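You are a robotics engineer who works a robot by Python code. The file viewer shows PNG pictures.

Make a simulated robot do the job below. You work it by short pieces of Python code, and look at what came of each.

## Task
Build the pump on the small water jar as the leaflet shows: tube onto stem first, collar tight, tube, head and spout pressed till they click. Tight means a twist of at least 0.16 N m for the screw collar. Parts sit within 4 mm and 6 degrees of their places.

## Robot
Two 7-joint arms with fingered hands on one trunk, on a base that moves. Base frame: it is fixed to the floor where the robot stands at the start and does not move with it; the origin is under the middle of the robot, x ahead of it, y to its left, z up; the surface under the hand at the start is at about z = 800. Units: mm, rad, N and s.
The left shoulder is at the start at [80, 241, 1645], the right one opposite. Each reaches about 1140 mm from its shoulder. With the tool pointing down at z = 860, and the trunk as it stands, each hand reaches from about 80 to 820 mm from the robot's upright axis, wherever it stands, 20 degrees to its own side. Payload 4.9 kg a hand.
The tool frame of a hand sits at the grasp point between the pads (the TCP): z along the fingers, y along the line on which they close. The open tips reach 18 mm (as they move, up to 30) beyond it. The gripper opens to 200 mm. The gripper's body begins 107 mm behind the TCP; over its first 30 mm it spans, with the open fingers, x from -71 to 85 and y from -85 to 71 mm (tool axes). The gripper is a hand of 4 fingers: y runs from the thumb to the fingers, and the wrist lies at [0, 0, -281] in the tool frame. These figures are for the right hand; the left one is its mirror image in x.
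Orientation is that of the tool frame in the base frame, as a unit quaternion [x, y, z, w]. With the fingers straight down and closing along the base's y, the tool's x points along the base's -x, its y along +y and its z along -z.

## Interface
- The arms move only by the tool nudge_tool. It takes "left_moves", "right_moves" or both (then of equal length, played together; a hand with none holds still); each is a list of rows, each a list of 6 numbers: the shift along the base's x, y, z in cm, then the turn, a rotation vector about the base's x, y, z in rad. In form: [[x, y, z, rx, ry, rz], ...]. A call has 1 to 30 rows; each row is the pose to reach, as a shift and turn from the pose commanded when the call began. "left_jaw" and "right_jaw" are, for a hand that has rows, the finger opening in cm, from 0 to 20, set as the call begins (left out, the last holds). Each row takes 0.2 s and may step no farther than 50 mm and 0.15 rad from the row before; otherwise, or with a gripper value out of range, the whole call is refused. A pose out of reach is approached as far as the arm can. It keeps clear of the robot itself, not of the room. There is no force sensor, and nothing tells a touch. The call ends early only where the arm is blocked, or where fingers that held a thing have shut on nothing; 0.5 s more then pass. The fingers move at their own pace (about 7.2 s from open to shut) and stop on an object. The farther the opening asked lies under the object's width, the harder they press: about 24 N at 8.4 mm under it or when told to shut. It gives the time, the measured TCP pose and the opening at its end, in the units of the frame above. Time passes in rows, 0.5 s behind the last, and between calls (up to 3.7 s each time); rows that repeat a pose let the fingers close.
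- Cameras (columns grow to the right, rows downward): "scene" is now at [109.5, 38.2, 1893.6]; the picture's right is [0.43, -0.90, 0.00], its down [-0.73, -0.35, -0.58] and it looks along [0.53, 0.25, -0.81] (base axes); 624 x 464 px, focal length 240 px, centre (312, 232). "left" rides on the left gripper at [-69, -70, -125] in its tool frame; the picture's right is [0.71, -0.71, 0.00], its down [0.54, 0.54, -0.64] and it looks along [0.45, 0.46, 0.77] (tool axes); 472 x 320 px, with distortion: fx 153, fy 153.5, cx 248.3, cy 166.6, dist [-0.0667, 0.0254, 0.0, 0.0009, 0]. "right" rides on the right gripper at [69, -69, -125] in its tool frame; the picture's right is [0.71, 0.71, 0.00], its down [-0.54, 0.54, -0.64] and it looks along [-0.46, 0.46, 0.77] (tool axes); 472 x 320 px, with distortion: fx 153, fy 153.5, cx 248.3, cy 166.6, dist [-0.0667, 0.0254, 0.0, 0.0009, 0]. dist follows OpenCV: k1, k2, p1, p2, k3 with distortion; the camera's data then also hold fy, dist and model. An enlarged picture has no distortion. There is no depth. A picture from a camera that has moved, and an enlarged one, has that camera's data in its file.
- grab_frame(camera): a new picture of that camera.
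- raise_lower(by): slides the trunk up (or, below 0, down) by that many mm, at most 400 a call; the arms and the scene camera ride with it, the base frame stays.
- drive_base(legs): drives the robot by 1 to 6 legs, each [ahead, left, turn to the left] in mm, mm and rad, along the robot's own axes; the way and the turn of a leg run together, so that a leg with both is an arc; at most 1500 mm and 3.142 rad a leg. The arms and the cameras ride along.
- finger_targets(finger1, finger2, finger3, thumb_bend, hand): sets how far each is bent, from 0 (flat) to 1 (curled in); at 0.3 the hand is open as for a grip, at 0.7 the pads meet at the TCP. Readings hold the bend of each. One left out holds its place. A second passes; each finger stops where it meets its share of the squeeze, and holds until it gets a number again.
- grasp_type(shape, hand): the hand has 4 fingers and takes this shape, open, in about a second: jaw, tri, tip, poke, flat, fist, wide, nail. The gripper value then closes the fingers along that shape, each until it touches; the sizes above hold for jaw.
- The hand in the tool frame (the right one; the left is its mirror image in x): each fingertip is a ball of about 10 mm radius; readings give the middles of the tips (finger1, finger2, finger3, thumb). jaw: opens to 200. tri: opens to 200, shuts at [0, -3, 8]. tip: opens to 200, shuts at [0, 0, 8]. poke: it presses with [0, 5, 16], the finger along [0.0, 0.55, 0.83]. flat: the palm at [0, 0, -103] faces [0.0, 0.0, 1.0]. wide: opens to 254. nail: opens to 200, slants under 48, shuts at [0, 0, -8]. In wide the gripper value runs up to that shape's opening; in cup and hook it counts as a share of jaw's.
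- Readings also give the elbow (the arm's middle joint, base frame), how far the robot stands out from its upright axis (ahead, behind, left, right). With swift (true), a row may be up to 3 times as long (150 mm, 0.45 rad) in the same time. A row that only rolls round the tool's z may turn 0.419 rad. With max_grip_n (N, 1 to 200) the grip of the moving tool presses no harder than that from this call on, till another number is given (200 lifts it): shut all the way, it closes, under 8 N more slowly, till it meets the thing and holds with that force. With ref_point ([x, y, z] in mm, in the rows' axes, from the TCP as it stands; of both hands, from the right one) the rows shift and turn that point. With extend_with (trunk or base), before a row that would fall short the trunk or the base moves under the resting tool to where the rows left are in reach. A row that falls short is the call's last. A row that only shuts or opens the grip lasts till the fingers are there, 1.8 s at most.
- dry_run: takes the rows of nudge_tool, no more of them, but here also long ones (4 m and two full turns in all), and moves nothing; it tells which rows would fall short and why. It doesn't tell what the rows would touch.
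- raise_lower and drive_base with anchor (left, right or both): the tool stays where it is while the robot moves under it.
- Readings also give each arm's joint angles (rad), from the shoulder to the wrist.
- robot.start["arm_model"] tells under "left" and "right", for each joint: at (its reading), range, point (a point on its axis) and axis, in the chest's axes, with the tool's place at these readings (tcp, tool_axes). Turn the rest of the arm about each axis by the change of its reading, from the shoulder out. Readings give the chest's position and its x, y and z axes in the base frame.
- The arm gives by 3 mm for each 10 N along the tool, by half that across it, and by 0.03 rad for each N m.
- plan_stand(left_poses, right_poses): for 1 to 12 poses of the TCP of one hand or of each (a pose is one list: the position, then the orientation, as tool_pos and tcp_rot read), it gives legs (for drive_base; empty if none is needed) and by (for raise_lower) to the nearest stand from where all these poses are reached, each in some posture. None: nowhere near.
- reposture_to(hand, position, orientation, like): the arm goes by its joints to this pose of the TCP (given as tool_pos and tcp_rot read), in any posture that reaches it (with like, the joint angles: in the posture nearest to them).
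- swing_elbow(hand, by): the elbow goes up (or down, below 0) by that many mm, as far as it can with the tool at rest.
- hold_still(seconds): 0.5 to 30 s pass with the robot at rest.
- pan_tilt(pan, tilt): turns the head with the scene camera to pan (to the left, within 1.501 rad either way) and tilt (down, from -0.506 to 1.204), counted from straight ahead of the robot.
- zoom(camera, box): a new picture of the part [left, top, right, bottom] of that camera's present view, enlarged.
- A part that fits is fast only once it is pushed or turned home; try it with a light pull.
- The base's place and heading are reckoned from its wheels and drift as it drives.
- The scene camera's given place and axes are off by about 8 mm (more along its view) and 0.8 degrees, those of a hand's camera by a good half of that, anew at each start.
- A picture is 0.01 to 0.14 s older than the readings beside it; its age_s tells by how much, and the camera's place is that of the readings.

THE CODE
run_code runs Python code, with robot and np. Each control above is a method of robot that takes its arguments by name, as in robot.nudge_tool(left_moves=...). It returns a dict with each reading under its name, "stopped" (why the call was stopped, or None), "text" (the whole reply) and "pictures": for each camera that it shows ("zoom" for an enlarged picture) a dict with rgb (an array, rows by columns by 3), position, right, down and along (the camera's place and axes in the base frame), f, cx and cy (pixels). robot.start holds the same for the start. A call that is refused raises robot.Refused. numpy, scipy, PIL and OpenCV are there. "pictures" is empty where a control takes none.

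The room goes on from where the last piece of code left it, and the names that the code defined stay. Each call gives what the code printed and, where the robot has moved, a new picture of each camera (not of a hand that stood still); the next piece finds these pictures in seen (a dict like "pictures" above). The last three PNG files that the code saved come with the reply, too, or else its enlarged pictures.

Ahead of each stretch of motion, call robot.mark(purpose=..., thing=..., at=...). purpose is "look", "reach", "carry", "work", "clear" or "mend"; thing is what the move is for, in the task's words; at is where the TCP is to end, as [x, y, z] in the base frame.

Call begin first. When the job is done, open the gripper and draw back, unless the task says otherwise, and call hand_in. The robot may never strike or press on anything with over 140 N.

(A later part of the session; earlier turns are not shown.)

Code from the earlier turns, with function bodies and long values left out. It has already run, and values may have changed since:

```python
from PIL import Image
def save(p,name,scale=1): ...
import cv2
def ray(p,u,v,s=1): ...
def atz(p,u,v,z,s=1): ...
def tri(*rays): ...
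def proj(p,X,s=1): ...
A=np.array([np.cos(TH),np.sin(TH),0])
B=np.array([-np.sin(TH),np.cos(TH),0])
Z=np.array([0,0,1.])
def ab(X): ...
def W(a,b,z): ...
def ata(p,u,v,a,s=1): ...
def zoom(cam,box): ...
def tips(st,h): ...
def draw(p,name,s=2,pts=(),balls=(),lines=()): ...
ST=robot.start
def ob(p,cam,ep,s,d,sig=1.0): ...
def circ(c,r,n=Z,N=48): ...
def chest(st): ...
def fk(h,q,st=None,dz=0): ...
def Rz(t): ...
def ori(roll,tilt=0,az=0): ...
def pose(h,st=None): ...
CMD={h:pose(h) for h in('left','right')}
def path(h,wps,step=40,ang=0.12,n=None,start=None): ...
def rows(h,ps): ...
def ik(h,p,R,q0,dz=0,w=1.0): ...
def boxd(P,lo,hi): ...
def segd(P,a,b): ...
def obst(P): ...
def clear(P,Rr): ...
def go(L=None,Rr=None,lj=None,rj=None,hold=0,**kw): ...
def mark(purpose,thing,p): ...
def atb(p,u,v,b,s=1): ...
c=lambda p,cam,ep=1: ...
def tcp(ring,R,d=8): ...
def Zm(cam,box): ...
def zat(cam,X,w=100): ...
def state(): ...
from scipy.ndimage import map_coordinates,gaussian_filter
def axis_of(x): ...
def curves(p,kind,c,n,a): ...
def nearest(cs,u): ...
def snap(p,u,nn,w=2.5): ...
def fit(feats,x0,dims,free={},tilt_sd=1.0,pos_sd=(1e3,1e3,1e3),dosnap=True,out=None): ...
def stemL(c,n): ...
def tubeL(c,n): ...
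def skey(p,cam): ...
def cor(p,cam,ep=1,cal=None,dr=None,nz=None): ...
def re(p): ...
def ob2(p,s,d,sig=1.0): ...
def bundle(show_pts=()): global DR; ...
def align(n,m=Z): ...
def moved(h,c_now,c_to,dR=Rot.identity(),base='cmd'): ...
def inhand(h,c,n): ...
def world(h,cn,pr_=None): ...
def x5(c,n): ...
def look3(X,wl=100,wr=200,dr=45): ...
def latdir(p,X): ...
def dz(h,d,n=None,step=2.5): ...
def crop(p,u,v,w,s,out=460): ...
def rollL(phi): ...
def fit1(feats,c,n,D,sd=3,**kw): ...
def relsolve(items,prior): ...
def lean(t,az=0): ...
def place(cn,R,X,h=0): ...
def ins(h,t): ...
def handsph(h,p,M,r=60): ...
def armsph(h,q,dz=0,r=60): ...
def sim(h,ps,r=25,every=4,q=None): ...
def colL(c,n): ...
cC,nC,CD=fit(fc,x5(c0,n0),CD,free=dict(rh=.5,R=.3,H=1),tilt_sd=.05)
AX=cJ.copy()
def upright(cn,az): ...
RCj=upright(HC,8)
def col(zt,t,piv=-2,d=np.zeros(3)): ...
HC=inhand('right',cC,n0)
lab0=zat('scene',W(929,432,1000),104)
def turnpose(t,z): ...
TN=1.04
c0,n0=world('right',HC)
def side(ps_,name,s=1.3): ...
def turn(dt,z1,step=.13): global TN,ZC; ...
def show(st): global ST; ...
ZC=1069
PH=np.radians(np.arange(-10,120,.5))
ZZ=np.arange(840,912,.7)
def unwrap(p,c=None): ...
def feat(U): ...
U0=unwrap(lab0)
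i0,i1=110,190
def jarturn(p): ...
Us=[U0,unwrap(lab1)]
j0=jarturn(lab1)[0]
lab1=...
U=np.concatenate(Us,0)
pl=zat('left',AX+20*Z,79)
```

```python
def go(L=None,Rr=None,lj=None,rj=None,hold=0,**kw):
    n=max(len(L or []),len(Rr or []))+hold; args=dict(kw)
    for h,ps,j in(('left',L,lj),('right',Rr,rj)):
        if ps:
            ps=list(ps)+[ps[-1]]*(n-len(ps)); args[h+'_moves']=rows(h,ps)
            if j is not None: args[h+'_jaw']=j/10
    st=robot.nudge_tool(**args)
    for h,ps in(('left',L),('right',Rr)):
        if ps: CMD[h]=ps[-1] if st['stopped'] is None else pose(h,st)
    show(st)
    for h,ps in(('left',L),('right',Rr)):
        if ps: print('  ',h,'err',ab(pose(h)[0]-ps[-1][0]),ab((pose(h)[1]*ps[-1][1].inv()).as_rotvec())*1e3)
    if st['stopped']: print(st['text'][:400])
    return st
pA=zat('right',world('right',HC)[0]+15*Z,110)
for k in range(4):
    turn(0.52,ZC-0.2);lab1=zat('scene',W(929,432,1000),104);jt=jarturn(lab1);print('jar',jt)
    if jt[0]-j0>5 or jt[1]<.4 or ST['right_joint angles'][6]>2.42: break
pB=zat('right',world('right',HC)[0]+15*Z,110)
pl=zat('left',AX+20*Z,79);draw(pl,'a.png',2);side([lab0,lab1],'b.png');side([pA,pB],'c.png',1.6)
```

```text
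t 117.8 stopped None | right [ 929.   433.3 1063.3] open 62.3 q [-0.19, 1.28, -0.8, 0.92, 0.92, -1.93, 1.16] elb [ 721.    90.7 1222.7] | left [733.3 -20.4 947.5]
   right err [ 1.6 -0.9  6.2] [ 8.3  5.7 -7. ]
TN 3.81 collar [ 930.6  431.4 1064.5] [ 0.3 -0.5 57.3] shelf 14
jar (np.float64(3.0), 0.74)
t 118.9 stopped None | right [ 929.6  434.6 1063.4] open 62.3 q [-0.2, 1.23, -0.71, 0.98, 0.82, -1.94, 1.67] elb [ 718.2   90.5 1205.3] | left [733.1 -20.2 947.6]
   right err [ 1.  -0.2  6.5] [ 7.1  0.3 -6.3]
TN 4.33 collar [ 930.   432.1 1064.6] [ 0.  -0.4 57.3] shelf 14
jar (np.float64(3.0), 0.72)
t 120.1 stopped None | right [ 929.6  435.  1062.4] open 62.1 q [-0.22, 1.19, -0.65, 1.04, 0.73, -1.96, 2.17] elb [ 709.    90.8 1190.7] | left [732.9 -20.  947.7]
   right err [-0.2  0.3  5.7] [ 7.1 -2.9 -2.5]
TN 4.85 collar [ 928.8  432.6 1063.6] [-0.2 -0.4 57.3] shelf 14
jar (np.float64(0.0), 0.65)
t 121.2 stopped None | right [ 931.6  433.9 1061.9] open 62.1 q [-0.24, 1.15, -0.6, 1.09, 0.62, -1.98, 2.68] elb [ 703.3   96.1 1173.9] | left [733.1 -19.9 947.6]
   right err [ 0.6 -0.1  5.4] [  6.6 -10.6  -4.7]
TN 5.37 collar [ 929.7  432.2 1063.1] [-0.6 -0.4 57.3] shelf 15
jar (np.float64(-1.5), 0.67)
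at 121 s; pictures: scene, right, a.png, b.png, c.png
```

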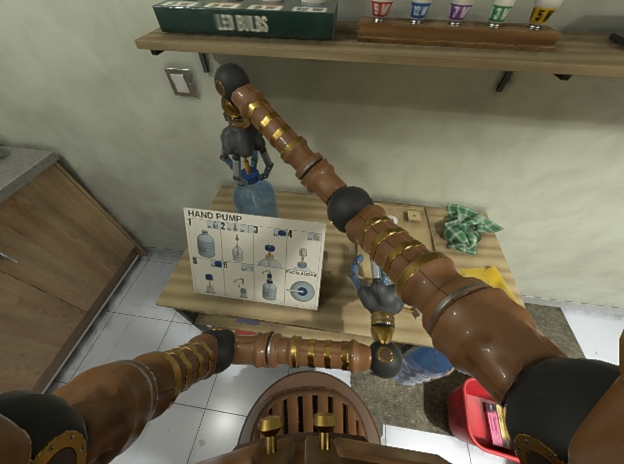

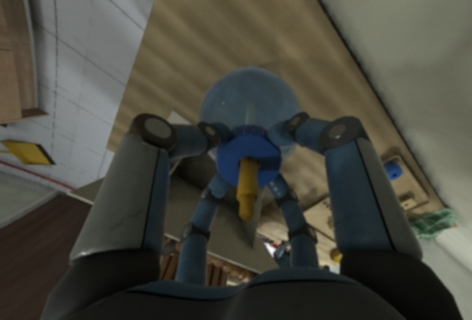

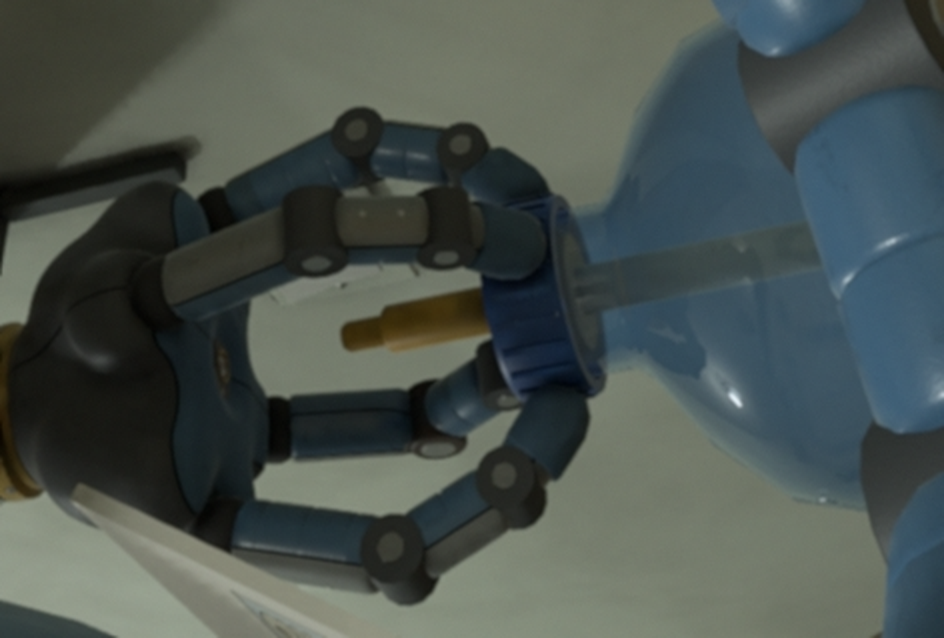

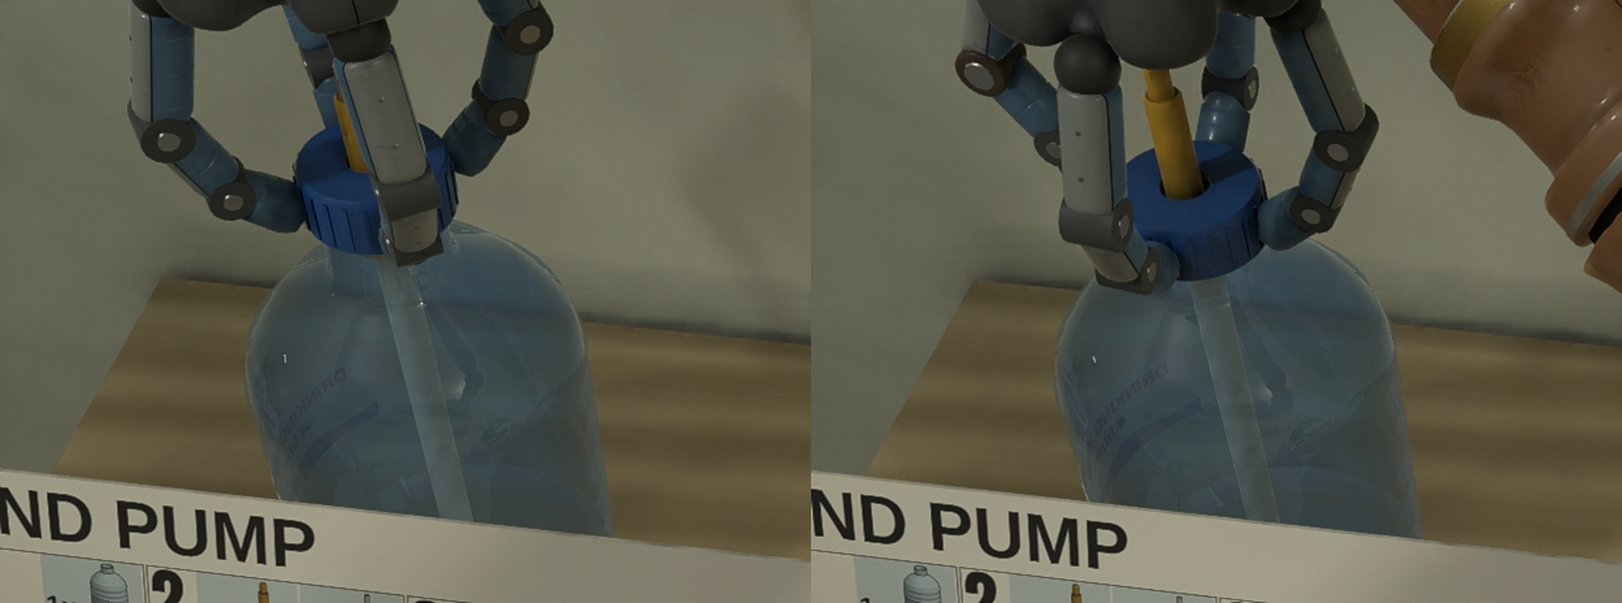

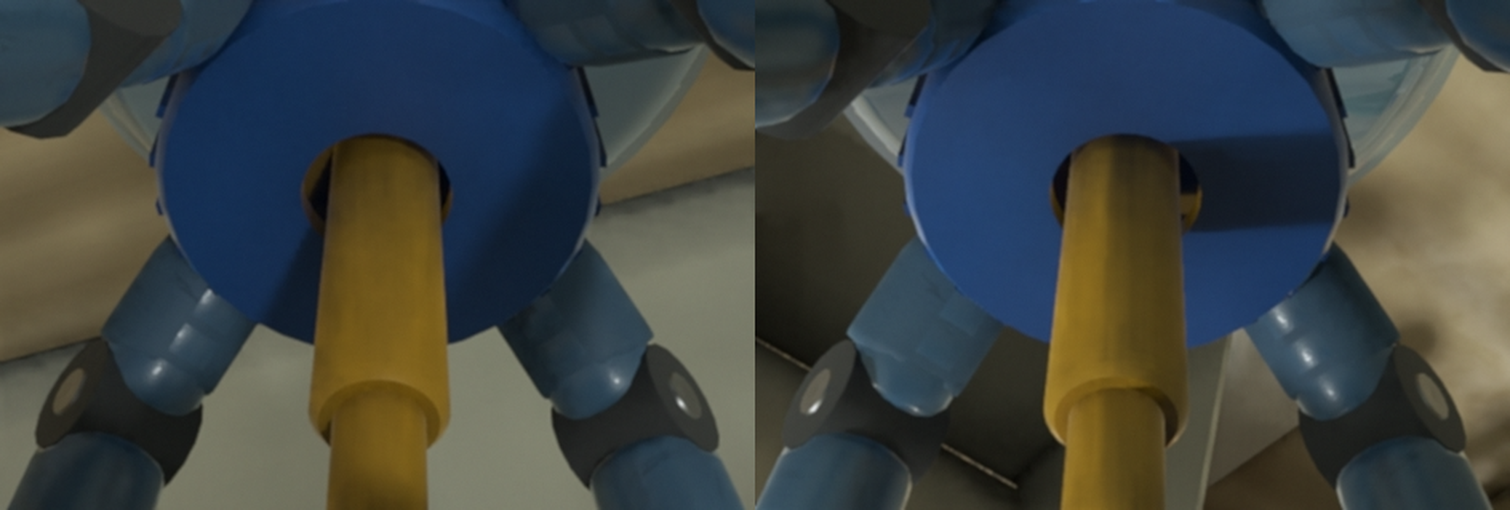

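```python
p,R=CMD['right']
st=go(None,[(p+3*Z,R),(p+5*Z,R)],rj=80,hold=2)
Rv=align(R.apply(Z),-Z)*R
AXc=np.r_[AX[:2],0]+W(.3,0,0)
ps_=path('right',[(AXc+1058*Z,Rz(.1)*Rv)],n=2)+[(AXc+1058*Z,Rz(.1+t)*Rv) for t in np.linspace(0,5.3,14)[1:]]
sim('right',ps_,r=50,every=30)
st=go(None,ps_,hold=1);print(clear(*armsph('right',ST['right_joint angles'],r=50)))
pr=zat('right',AX+10*Z,170);pl=zat('left',AX+20*Z,79)
draw(pr,'c.png',2,lines=colL(AXc+1063*Z,Z),balls=[(t,10) for t in tips(ST,'right')]);draw(pl,'a.png',2,lines=colL(AXc+1063*Z,Z))
```

```text
t 122.5 stopped None | right [ 933.4  435.2 1063.1] open 82.8 q [-0.24, 1.16, -0.59, 1.08, 0.62, -1.98, 2.67] elb [ 700.3   99.3 1177. ] | left [733.3 -19.9 947.6]
   right err [2.4 1.3 1.6] [ 3.4 -4.3 -0.5]
14 [-0.12, 1.42, -1.2, 0.92, 1.22, -1.76, -2.59] shelf 20
min {'shelf': 19, 'wall': 85, 'table': 237, 'leaf': 84, 'jar': 16, 'other': 129, 'ik': 0}
t 126.5 stopped None | right [ 929.9  434.2 1061.2] open 81.5 q [-0.07, 1.55, -1.47, 0.96, 1.49, -1.64, -2.53] elb [ 747.4   55.8 1320.8] | left [733.3 -20.1 947.4]
   right err [0.2 1.9 3.2] [-2.8 -0.6 -2.6]
{'shelf': 16, 'wall': 91, 'table': 241, 'leaf': 110, 'jar': 19}
at 126 s; pictures: scene, right, c.png, a.png
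```

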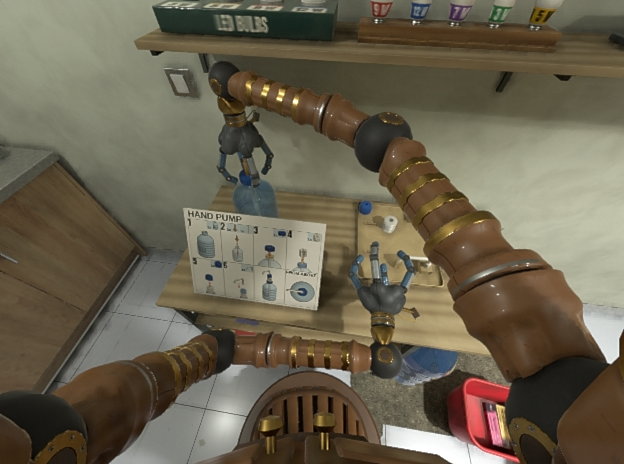

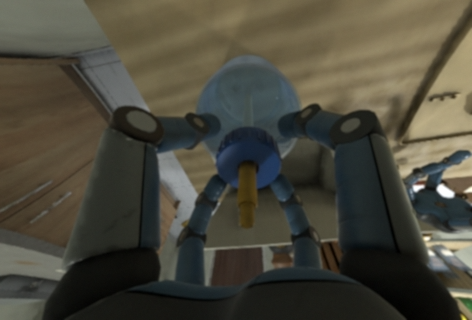

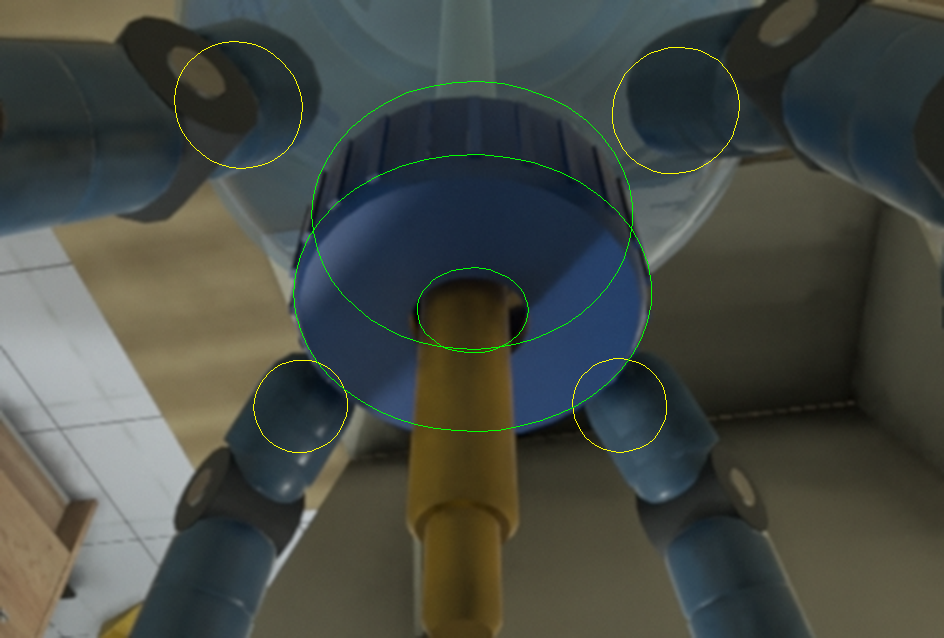

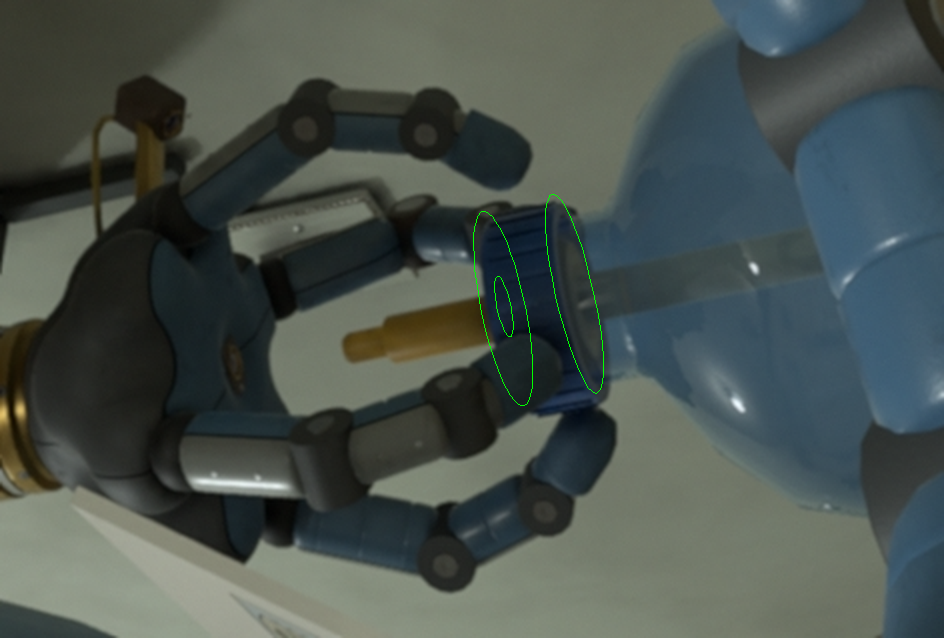

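```python
cC,nC,_=fit([(pr,2,'c',[0,'R'],[(470,170),(380,187),(560,187),(296,315),(646,310),(560,421),(385,424)]),(pr,2,'c',['H','R'],[(458,98)]),(pl,2,'s',['R',-30,2],[(520,207),(565,412)]),(pl,2,'c',[0,'R'],[(482,265)])],x5(AXc+1062*Z,Z),CD,tilt_sd=.002)
AXc=np.r_[cC[:2],0]+W(-.5,0,0)
Rv=CMD['right'][1]
st=go(None,[(AXc+1056.5*Z,Rv)]*2,rj=0,max_grip_n=12,hold=3)
ZG=pose('right')[0][2];ZC=1056.5
lab1=zat('scene',W(929,432,1000),104);j0=jarturn(lab1)[0];print(j0)
def turn(dt,z1,step=.14):
    global ZC,TN
    R=CMD['right'][1];n=int(np.ceil(abs(dt)/step));go(None,[(AXc+(ZC+(z1-ZC)*k/n)*Z,Rz(-dt*k/n)*R) for k in range(1,n+1)]);TN+=dt;ZC=z1
pA=zat('right',AXc+1077*Z,110)
for k in range(10):
    turn(0.53,ZG-5.5-0.3*k);lab1=zat('scene',W(929,432,1000),104);jt=jarturn(lab1);print('   TN',round(TN,2),'jar',jt)
    if jt[0]-j0>4 or jt[1]<.4 or ST['right_joint angles'][6]>2.42: break
    j0=jt[0]
pB=zat('right',AXc+1077*Z,110)
pl=zat('left',AX+20*Z,79);draw(pl,'a.png',2);side([lab0,lab1],'b.png');side([pA,pB],'c.png',1.6)
```

```text
c [926.04, 433.23, 1061.4] tilt deg [0.02, 0.01] sd [0.24, 0.16, 0.28] [0.11, 0.11] rms px 1.05 {}
t 127.9 stopped None | right [ 925.2  433.4 1057.1] open 61.4 q [-0.07, 1.54, -1.47, 0.98, 1.49, -1.64, -2.52] elb [ 746.4   60.2 1320. ] | left [733.4 -20.  947.3]
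   right err [-0.4  0.2  0.6] [-2.2 -3.4 -5.2]
-2.0
t 129.1 stopped None | right [ 925.1  434.5 1056.3] open 61.7 q [-0.07, 1.54, -1.47, 0.98, 1.49, -1.64, -2.0] elb [ 747.9   54.2 1316.6] | left [733.  -20.  947.5]
   right err [-0.5  1.3  4.7] [ 2.8 -0.1  2.4]
   TN 5.9 jar (np.float64(5.0), 0.64)
at 129 s; pictures: scene, right, a.png, b.png, c.png
```

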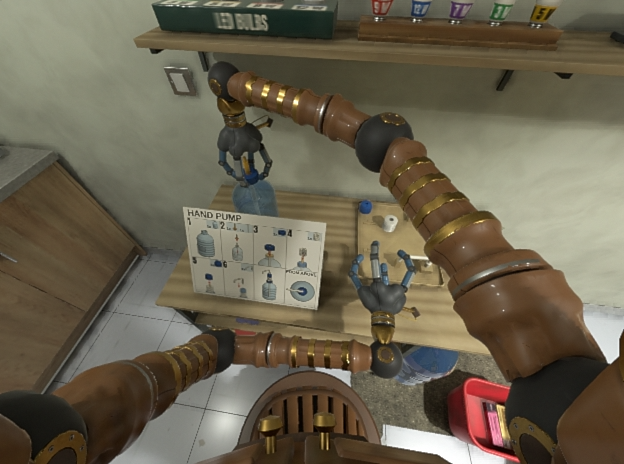

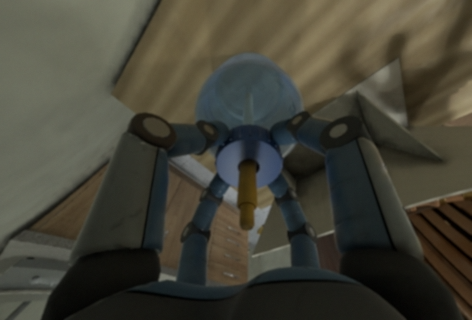

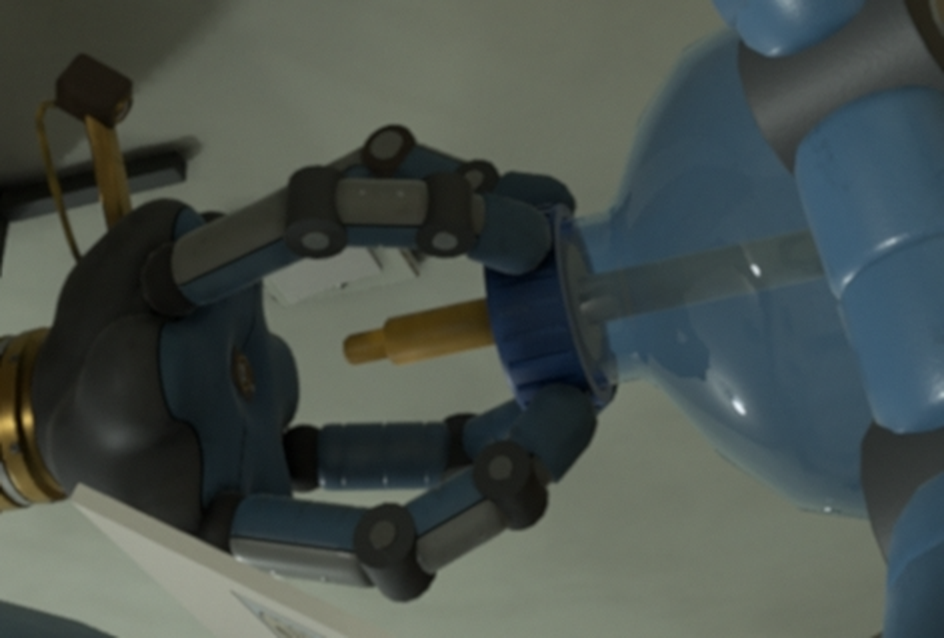

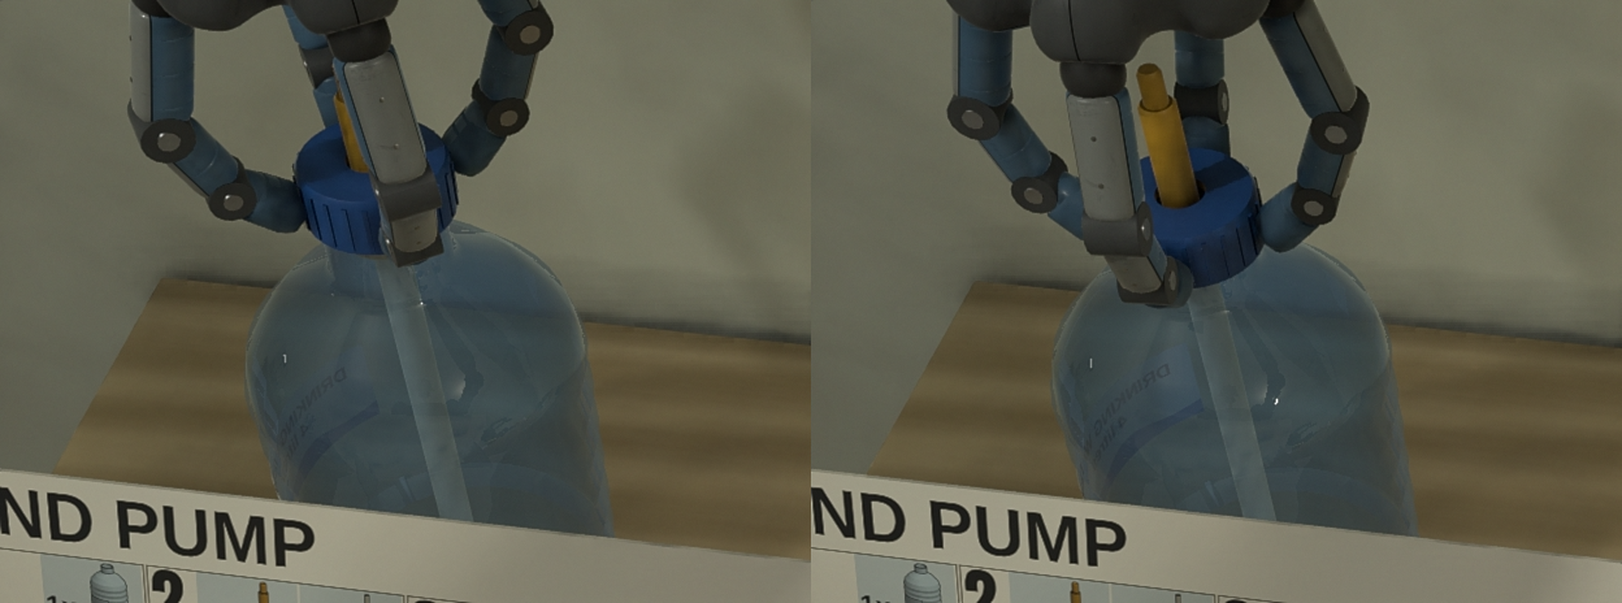

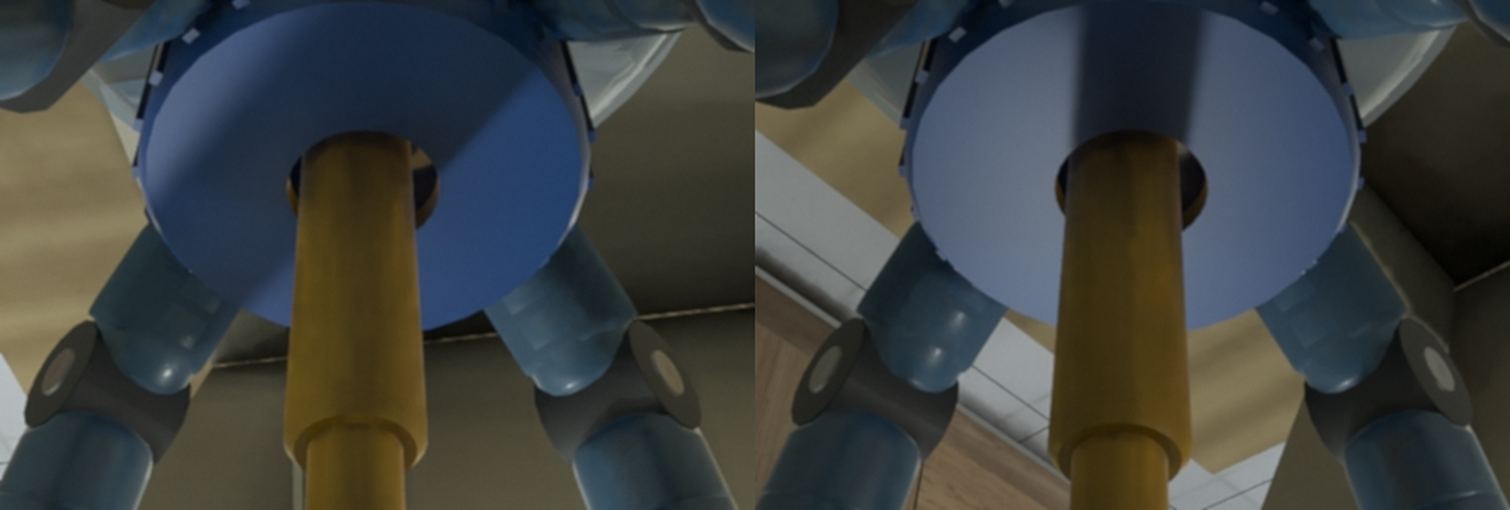

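```python
j0=jt[0]
for k in range(1,10):
    turn(0.53 if k>1 else 0.3,ZG-6.3-0.3*k);lab1=zat('scene',W(929,432,1000),104);jt=jarturn(lab1);print('   TN',round(TN,2),'jar',jt)
    if jt[0]-j0>3 or jt[1]<.4 or ST['right_joint angles'][6]>2.42: break
    j0=jt[0]
pB=zat('right',AXc+1077*Z,110)
pl=zat('left',AX+20*Z,79);draw(pl,'a.png',2);side([lab0,lab1],'b.png');side([pA,pB],'c.png',1.6)
```

```text
t 130.0 stopped None | right [ 925.   434.7 1056. ] open 62.0 q [-0.08, 1.54, -1.46, 0.97, 1.47, -1.64, -1.7] elb [ 750.6   57.3 1315.1] | left [733.1 -20.2 947.3]
   right err [-0.5  1.5  5.5] [-1.7 -1.1 -2.7]
   TN 6.2 jar (np.float64(5.0), 0.61)
t 131.1 stopped None | right [ 926.3  434.6 1055.6] open 62.0 q [-0.07, 1.53, -1.45, 0.97, 1.46, -1.64, -1.16] elb [ 749.4   58.6 1311.3] | left [733.1 -20.1 947.5]
   right err [0.8 1.4 5.4] [ 1.9  0.6 -5.7]
   TN 6.73 jar (np.float64(5.0), 0.62)
t 132.2 stopped None | right [ 926.4  434.7 1055.3] open 62.0 q [-0.07, 1.53, -1.44, 0.97, 1.46, -1.65, -0.64] elb [ 747.1   58.  1310.9] | left [733.1 -20.1 947.6]
   right err [0.9 1.5 5.4] [ 2.   0.1 -3.9]
   TN 7.26 jar (np.float64(5.0), 0.61)
t 133.3 stopped None | right [ 925.1  434.7 1054.1] open 62.1 q [-0.07, 1.52, -1.44, 0.97, 1.45, -1.65, -0.11] elb [ 747.2   58.6 1309.2] | left [733.  -20.1 947.6]
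   right err [-0.4  1.4  4.5] [2.4 1.5 5. ]
   TN 7.79 jar (np.float64(6.0), 0.63)
t 134.5 stopped None | right [ 925.5  434.8 1053.7] open 62.1 q [-0.08, 1.51, -1.41, 0.97, 1.42, -1.66, 0.42] elb [ 746.4   58.7 1302.9] | left [733.3 -19.9 947.5]
   right err [-0.   1.6  4.4] [-0.9  2.7 -4.4]
   TN 8.32 jar (np.float64(6.0), 0.64)
t 135.8 stopped None | right [ 927.   433.8 1054. ] open 62.0 q [-0.07, 1.51, -1.4, 0.98, 1.42, -1.67, 0.96] elb [ 748.3   59.  1301.4] | left [733.3 -20.  947.5]
   right err [1.4 0.6 5. ] [ 4.2  1.6 -6.2]
   TN 8.85 jar (np.float64(6.0), 0.62)
t 136.9 stopped None | right [ 925.5  434.3 1054. ] open 61.3 q [-0.07, 1.49, -1.38, 0.98, 1.4, -1.68, 1.48] elb [ 746.3   57.  1298. ] | left [733.2 -20.2 947.5]
   right err [-0.   1.1  5.3] [ 8.3 -1.9 -1.1]
   TN 9.38 jar (np.float64(6.0), 0.65)
t 138.3 stopped None | right [ 925.7  434.6 1053.5] open 61.6 q [-0.08, 1.49, -1.37, 0.97, 1.39, -1.68, 2.0] elb [ 746.2   59.4 1297.2] | left [733.2 -20.2 947.4]
   right err [0.1 1.3 5.1] [3.2 3.1 2.2]
   TN 9.91 jar (np.float64(6.0), 0.64)
t 139.5 stopped None | right [ 925.2  432.8 1053.3] open 61.4 q [-0.07, 1.48, -1.35, 0.98, 1.37, -1.69, 2.54] elb [ 748.5   56.8 1294.3] | left [733.3 -20.1 947.5]
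   right err [-0.3 -0.4  5.2] [ 6.   0.2 -4.3]
   TN 10.44 jar (np.float64(6.0), 0.64)
at 139 s; pictures: scene, right, a.png, b.png, c.png
```

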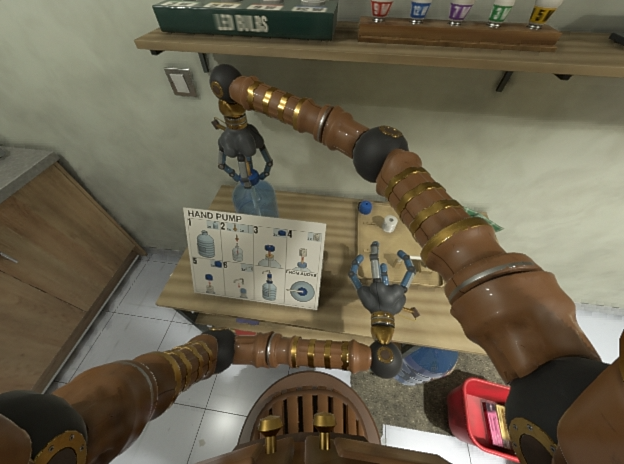

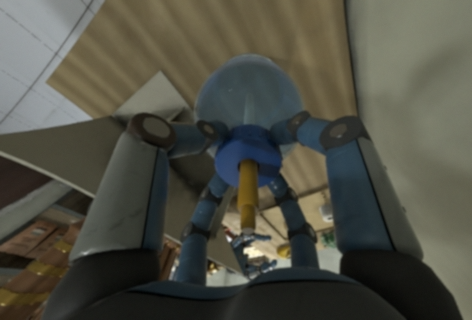

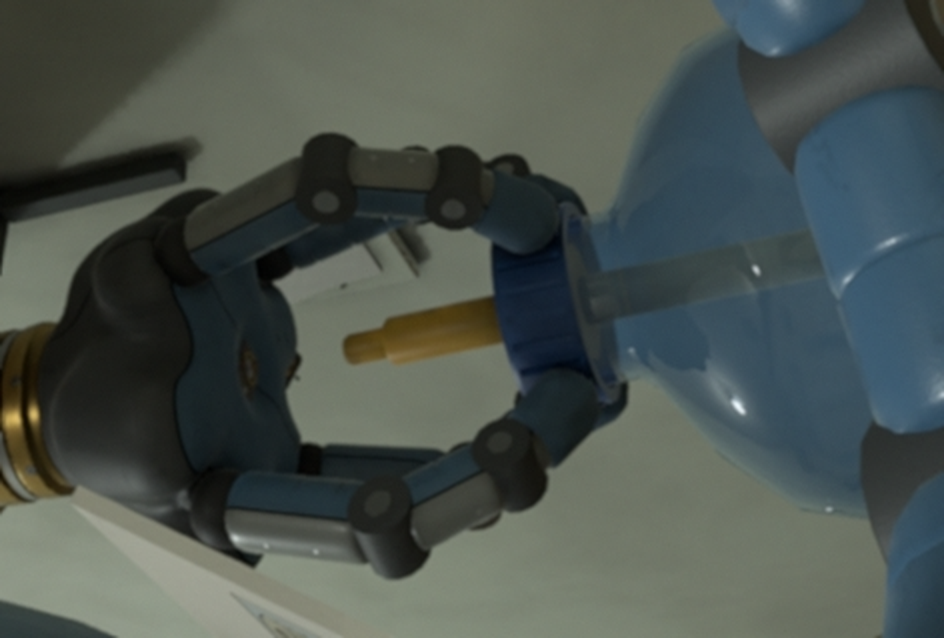

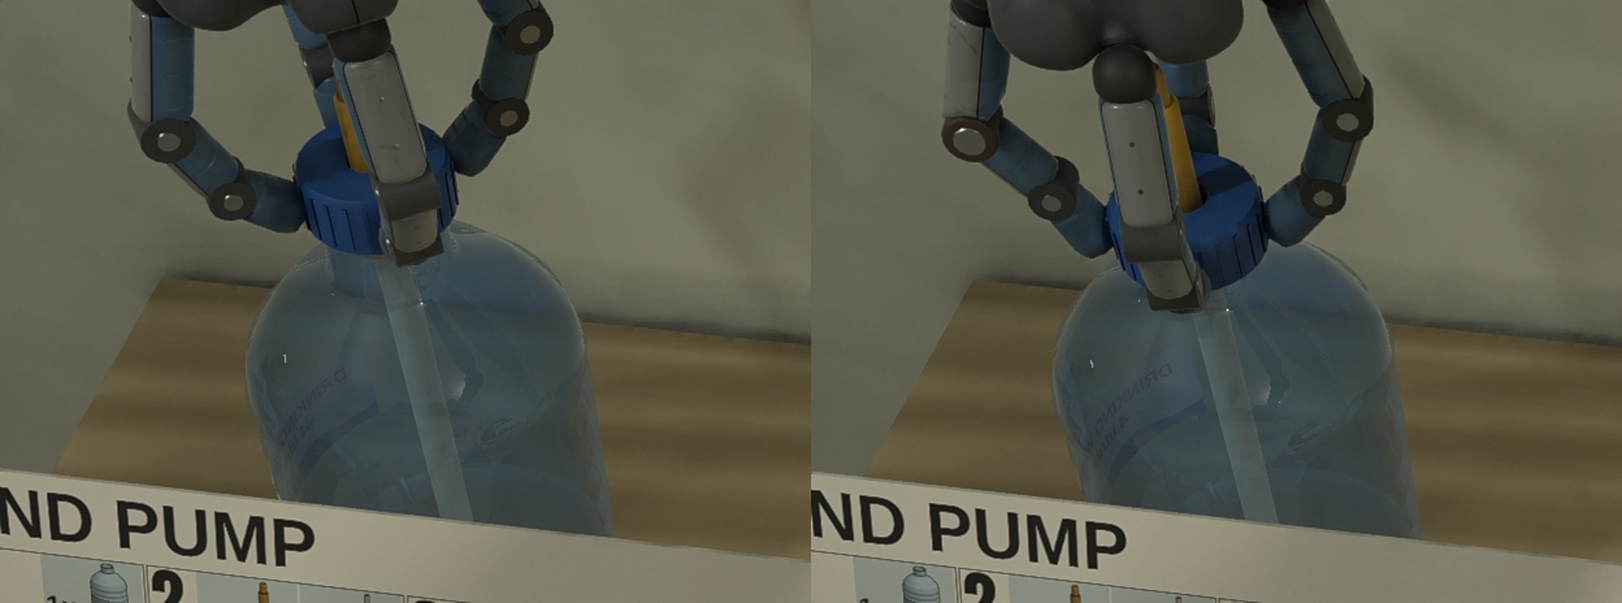

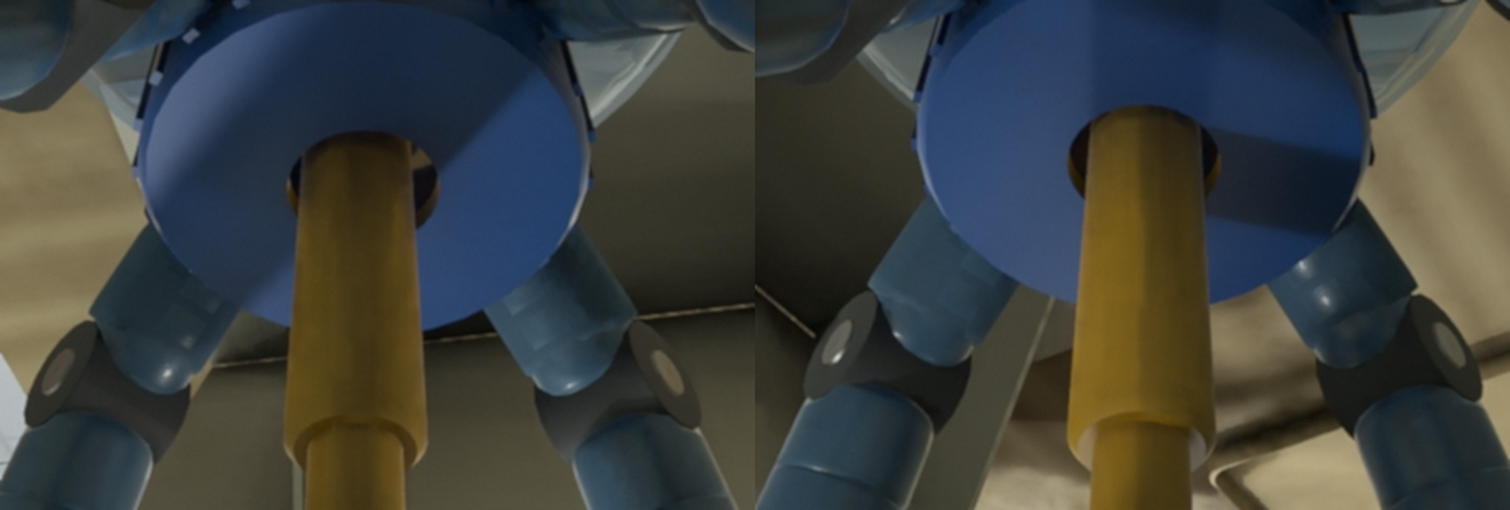

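```python
p,R=CMD['right']
AXc=AXc+W(0,.3,0)
st=go(None,[(AXc+1051*Z,R),(AXc+1053*Z,R),(AXc+1053*Z,R),(AXc+1053*Z,R)]+[(AXc+1053*Z,Rz(t)*R) for t in np.linspace(0,2.8,9)[1:]],rj=84)
R=CMD['right'][1]
st=go(None,[(AXc+1053*Z,R)],rj=0,max_grip_n=14)
ZG=pose('right')[0][2];ZC=ZG-6
st=go(None,[(AXc+(ZC+3)*Z,R),(AXc+ZC*Z,R)])
lab1=zat('scene',W(929,432,1000),104);j0=jarturn(lab1)[0];print(j0)
pA=zat('right',AXc+1055*Z,130);log=[]
for k in range(9):
    turn(0.26,ZG-6.3-0.15*k,step=.1);lab1=zat('scene',W(929,432,1000),104);jt=jarturn(lab1);print('   TN',round(TN,2),'jar',jt,ST['right_fingertips'])
    log.append(zat('right',AXc+1055*Z,130))
    if jt[0]-j0>2.5 or jt[1]<.4 or ST['right_joint angles'][6]>2.6 or ab((pose('right')[1]*CMD['right'][1].inv()).as_rotvec())[2]>0.018: break
    j0=jt[0]
pl=zat('left',AX+20*Z,79);draw(pl,'a.png',2);side([lab0,lab1],'b.png');side([pA,log[-1]],'c.png',1.6)
```

```text
t 142.4 stopped None | right [ 926.4  433.8 1055.2] open 82.9 q [-0.07, 1.53, -1.44, 0.97, 1.47, -1.65, -0.27] elb [ 747.7   58.1 1312.3] | left [733.2 -20.  947.5]
   right err [0.8 0.3 2.2] [0.8 5.9 9. ]
t 144.1 stopped None | right [ 926.4  433.6 1054.4] open 58.5 q [-0.07, 1.53, -1.44, 0.97, 1.46, -1.65, -0.26] elb [ 747.7   58.1 1312.3] | left [733.3 -20.1 947.4]
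   right err [0.9 0.1 1.4] [-1.4  4.2  1.1]
t 144.7 stopped None | right [ 926.1  433.7 1053.9] open 58.9 q [-0.07, 1.52, -1.44, 0.97, 1.46, -1.65, -0.26] elb [ 745.9   59.7 1308.1] | left [733.  -20.3 947.6]
   right err [0.6 0.1 5.5] [ 0.3  2.  -0.9]
6.0
t 145.7 stopped None | right [ 926.6  434.3 1053.1] open 59.0 q [-0.08, 1.52, -1.43, 0.96, 1.44, -1.66, -0.0] elb [ 748.    60.9 1306.4] | left [733.1 -20.2 947.4]
   right err [1.1 0.7 5. ] [-5.8  1.6  0.9]
   TN 10.7 jar (np.float64(6.0), 0.61) [[39.3, -0.4, 7.4], [0.1, 39.8, 8.2], [-38.5, 0.1, 6.7], [-0.5, -37.5, 7.5]]
t 146.5 stopped None | right [ 926.6  434.3 1053. ] open 59.2 q [-0.08, 1.52, -1.43, 0.96, 1.44, -1.66, 0.25] elb [ 748.    60.9 1306.4] | left [733.2 -20.  947.5]
   right err [1.1 0.7 5. ] [-4.8  4.2  2.5]
   TN 10.96 jar (np.float64(6.0), 0.64) [[38.6, 0.3, 7.0], [-0.1, 38.6, 7.1], [-38.5, 0.1, 6.7], [-0.5, -37.5, 7.5]]
t 147.6 stopped None | right [ 926.6  434.4 1052.7] open 59.3 q [-0.08, 1.52, -1.44, 0.96, 1.46, -1.66, 0.52] elb [ 746.    58.9 1306.6] | left [733.  -20.  947.2]
   right err [1.  0.8 4.9] [-4.2  4.7 -0.5]
   TN 11.22 jar (np.float64(6.0), 0.63) [[39.0, 0.2, 7.8], [-0.1, 38.6, 7.1], [-38.5, 0.1, 6.7], [-0.5, -37.5, 7.5]]
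t 148.4 stopped None | right [ 926.6  434.6 1052.6] open 59.3 q [-0.08, 1.52, -1.42, 0.96, 1.44, -1.66, 0.78] elb [ 745.8   59.3 1303.7] | left [733.2 -20.4 947.5]
   right err [1.1 1.  4.9] [-1.6  1.2 -0.7]
   TN 11.48 jar (np.float64(6.0), 0.62) [[39.0, 0.2, 7.8], [-0.1, 38.6, 7.1], [-38.5, 0.1, 6.7], [-0.5, -37.5, 7.5]]
t 149.3 stopped None | right [ 925.3  434.1 1052.5] open 59.3 q [-0.08, 1.5, -1.4, 0.98, 1.42, -1.67, 1.04] elb [ 747.9   58.2 1300.8] | left [733.3 -19.9 947.5]
   right err [-0.3  0.6  5. ] [2.8 2.8 1.2]
   TN 11.74 jar (np.float64(6.0), 0.64) [[39.0, 0.2, 7.8], [-0.1, 38.6, 7.1], [-38.5, 0.1, 6.7], [-0.5, -37.5, 7.5]]
t 150.3 stopped None | right [ 925.6  434.5 1052.3] open 59.3 q [-0.08, 1.5, -1.4, 0.97, 1.42, -1.67, 1.29] elb [ 747.8   58.4 1299.7] | left [733.  -20.  947.5]
   right err [0.  1.  4.9] [2.3 6.8 1.5]
   TN 12.0 jar (np.float64(6.0), 0.63) [[39.0, 0.2, 7.8], [-0.1, 38.6, 7.1], [-38.5, 0.1, 6.7], [-0.5, -37.5, 7.5]]
t 151.3 stopped None | right [ 925.5  434.3 1052.1] open 59.3 q [-0.08, 1.49, -1.38, 0.98, 1.4, -1.68, 1.55] elb [ 746.9   56.8 1293.8] | left [733.  -20.  947.6]
   right err [-0.   0.8  4.9] [5.9 5.7 2.5]
   TN 12.26 jar (np.float64(6.0), 0.64) [[39.0, 0.2, 7.8], [-0.1, 38.6, 7.1], [-38.5, 0.1, 6.7], [-0.5, -37.5, 7.5]]
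t 152.3 stopped None | right [ 925.7  434.5 1052. ] open 59.3 q [-0.08, 1.48, -1.37, 0.97, 1.39, -1.68, 1.81] elb [ 747.8   62.4 1293.9] | left [733.1 -20.1 947.5]
   right err [0.1 0.9 4.9] [7.4 3.1 1.6]
   TN 12.52 jar (np.float64(6.0), 0.63) [[39.0, 0.2, 7.8], [-0.1, 38.6, 7.1], [-38.5, 0.1, 6.7], [-0.5, -37.5, 7.5]]
t 153.4 stopped None | right [ 927.   435.  1051.2] open 59.6 q [-0.08, 1.48, -1.37, 0.97, 1.39, -1.68, 2.07] elb [ 746.1   55.4 1295.2] | left [733.  -20.  947.7]
   right err [1.5 1.5 4.3] [7.2 4.  2.5]
   TN 12.78 jar (np.float64(6.0), 0.61) [[38.6, -0.4, 7.7], [-1.2, 39.1, 6.4], [-38.5, 0.1, 6.7], [-0.5, -37.5, 7.5]]
at 153 s; pictures: scene, right, a.png, b.png, c.png
```

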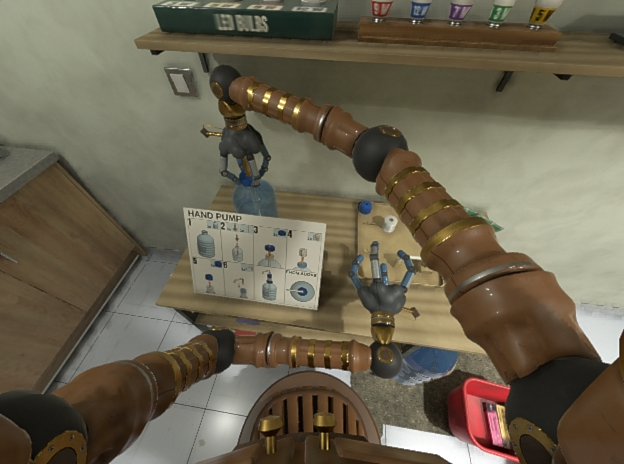

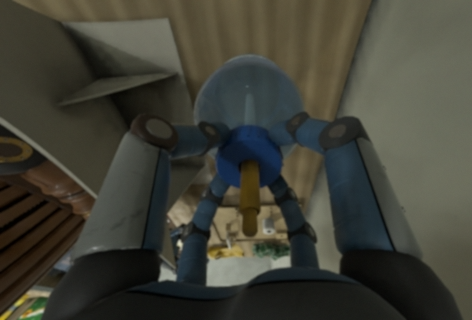

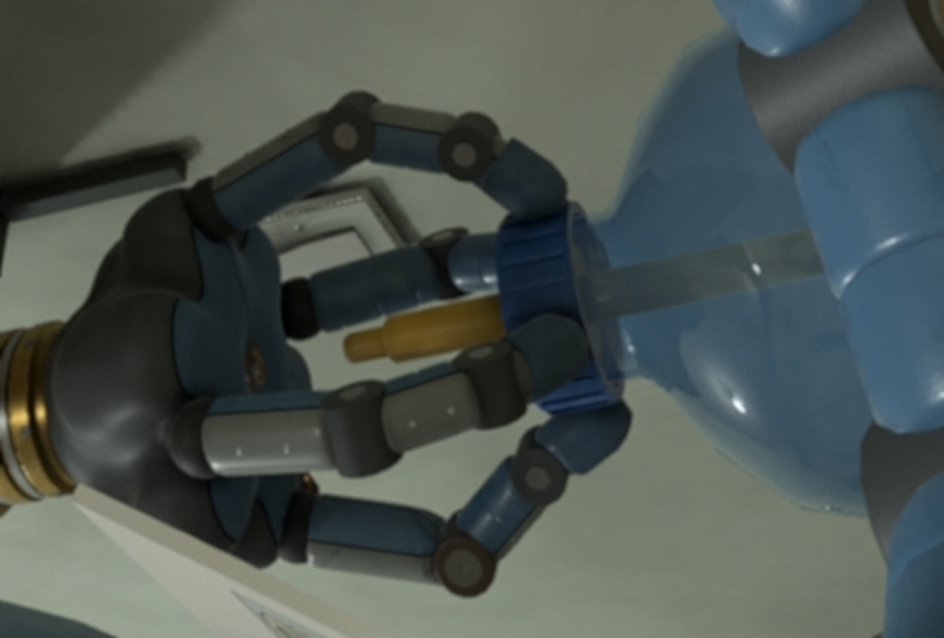

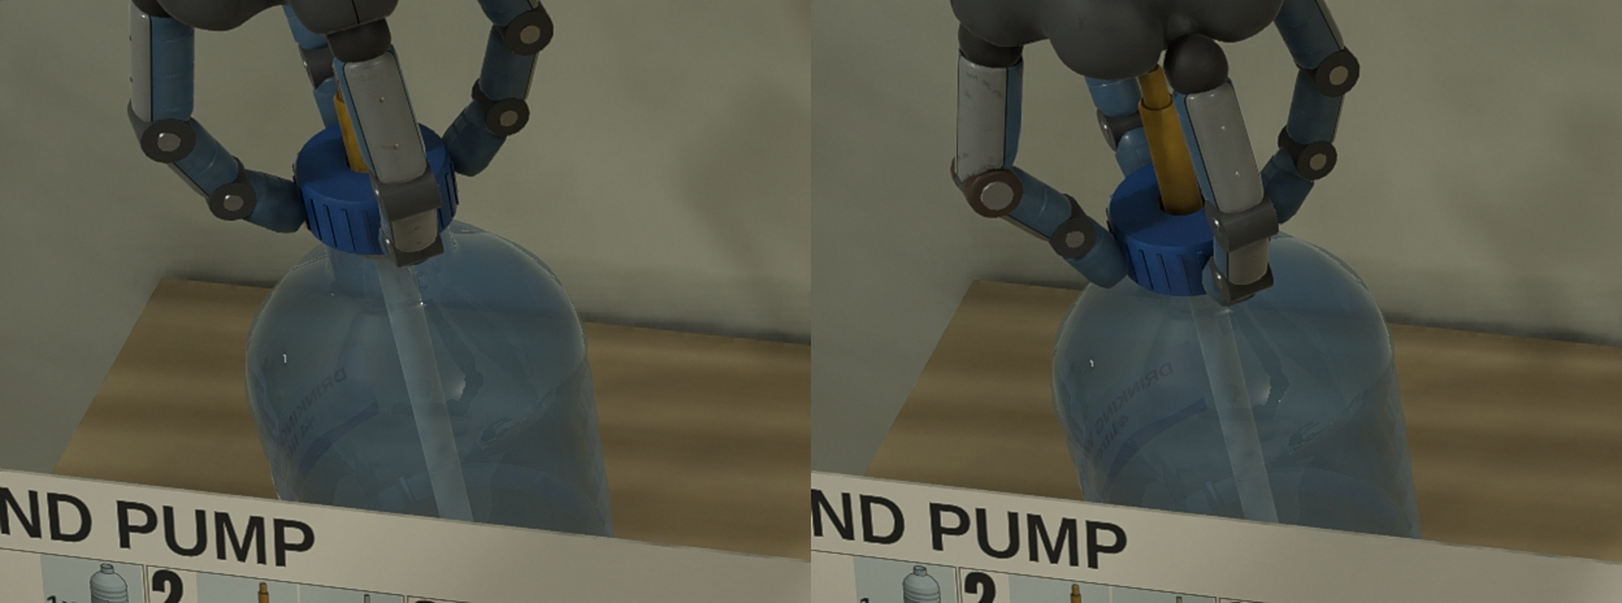

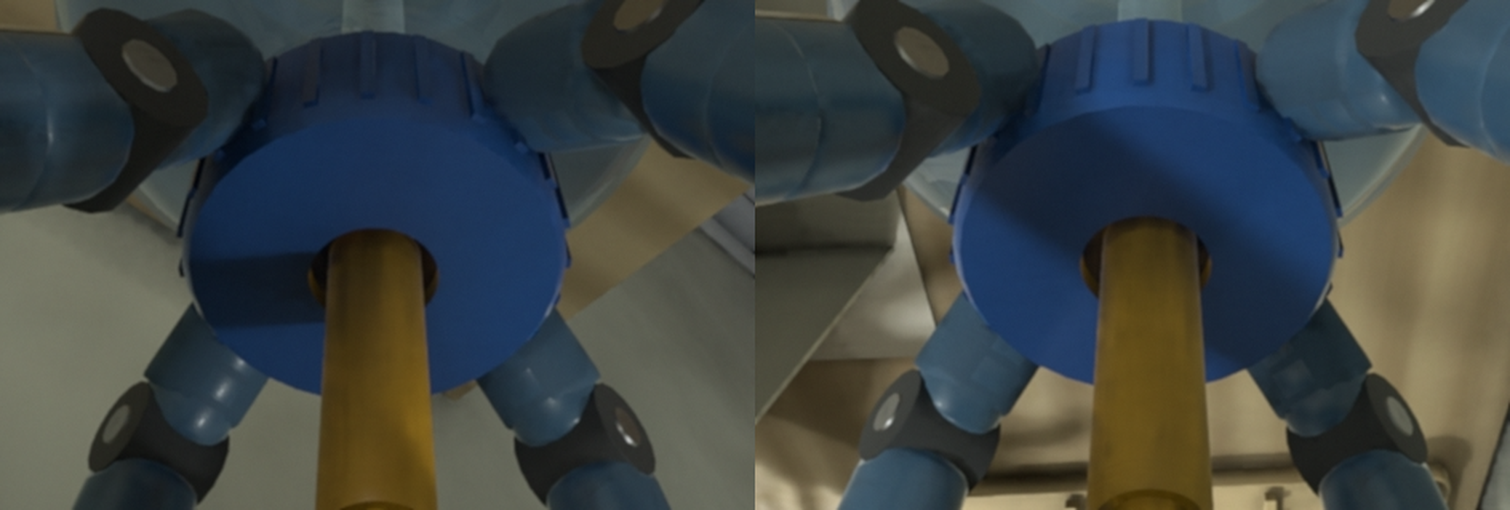

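```python
for k in range(2):
    turn(0.38,ZC-0.5,step=.1);lab1=zat('scene',W(929,432,1000),104);jt=jarturn(lab1);print('   TN',round(TN,2),'jar',jt,ST['right_fingertips'])
    log.append(zat('right',AXc+1055*Z,130))
    if jt[0]-j0>2.5 or jt[1]<.4: break
side([log[-3],log[-1]],'c.png',1.6)
```

```text
t 154.6 stopped None | right [ 926.7  434.8 1050.9] open 59.9 q [-0.07, 1.48, -1.36, 0.99, 1.37, -1.68, 2.46] elb [ 748.    56.5 1295.1] | left [733.2 -20.1 947.5]
   right err [1.2 1.2 4.5] [ 8.1 -1.4  2. ]
   TN 13.16 jar (np.float64(6.0), 0.64) [[38.6, -0.4, 7.7], [-0.9, 38.9, 7.0], [-38.5, 0.1, 6.7], [-0.5, -37.5, 7.5]]
t 155.7 stopped None | right [ 926.6  436.  1051.4] open 59.9 q [-0.08, 1.46, -1.32, 0.99, 1.34, -1.7, 2.84] elb [ 747.8   59.6 1285.4] | left [733.  -20.  947.6]
   right err [1.  2.5 5.5] [ 7.7 -2.9 -2.5]
   TN 13.54 jar (np.float64(6.0), 0.63) [[38.6, -0.4, 7.7], [-0.9, 38.9, 7.0], [-38.5, 0.1, 6.7], [-0.5, -37.5, 7.5]]
at 156 s; pictures: scene, right, c.png
```

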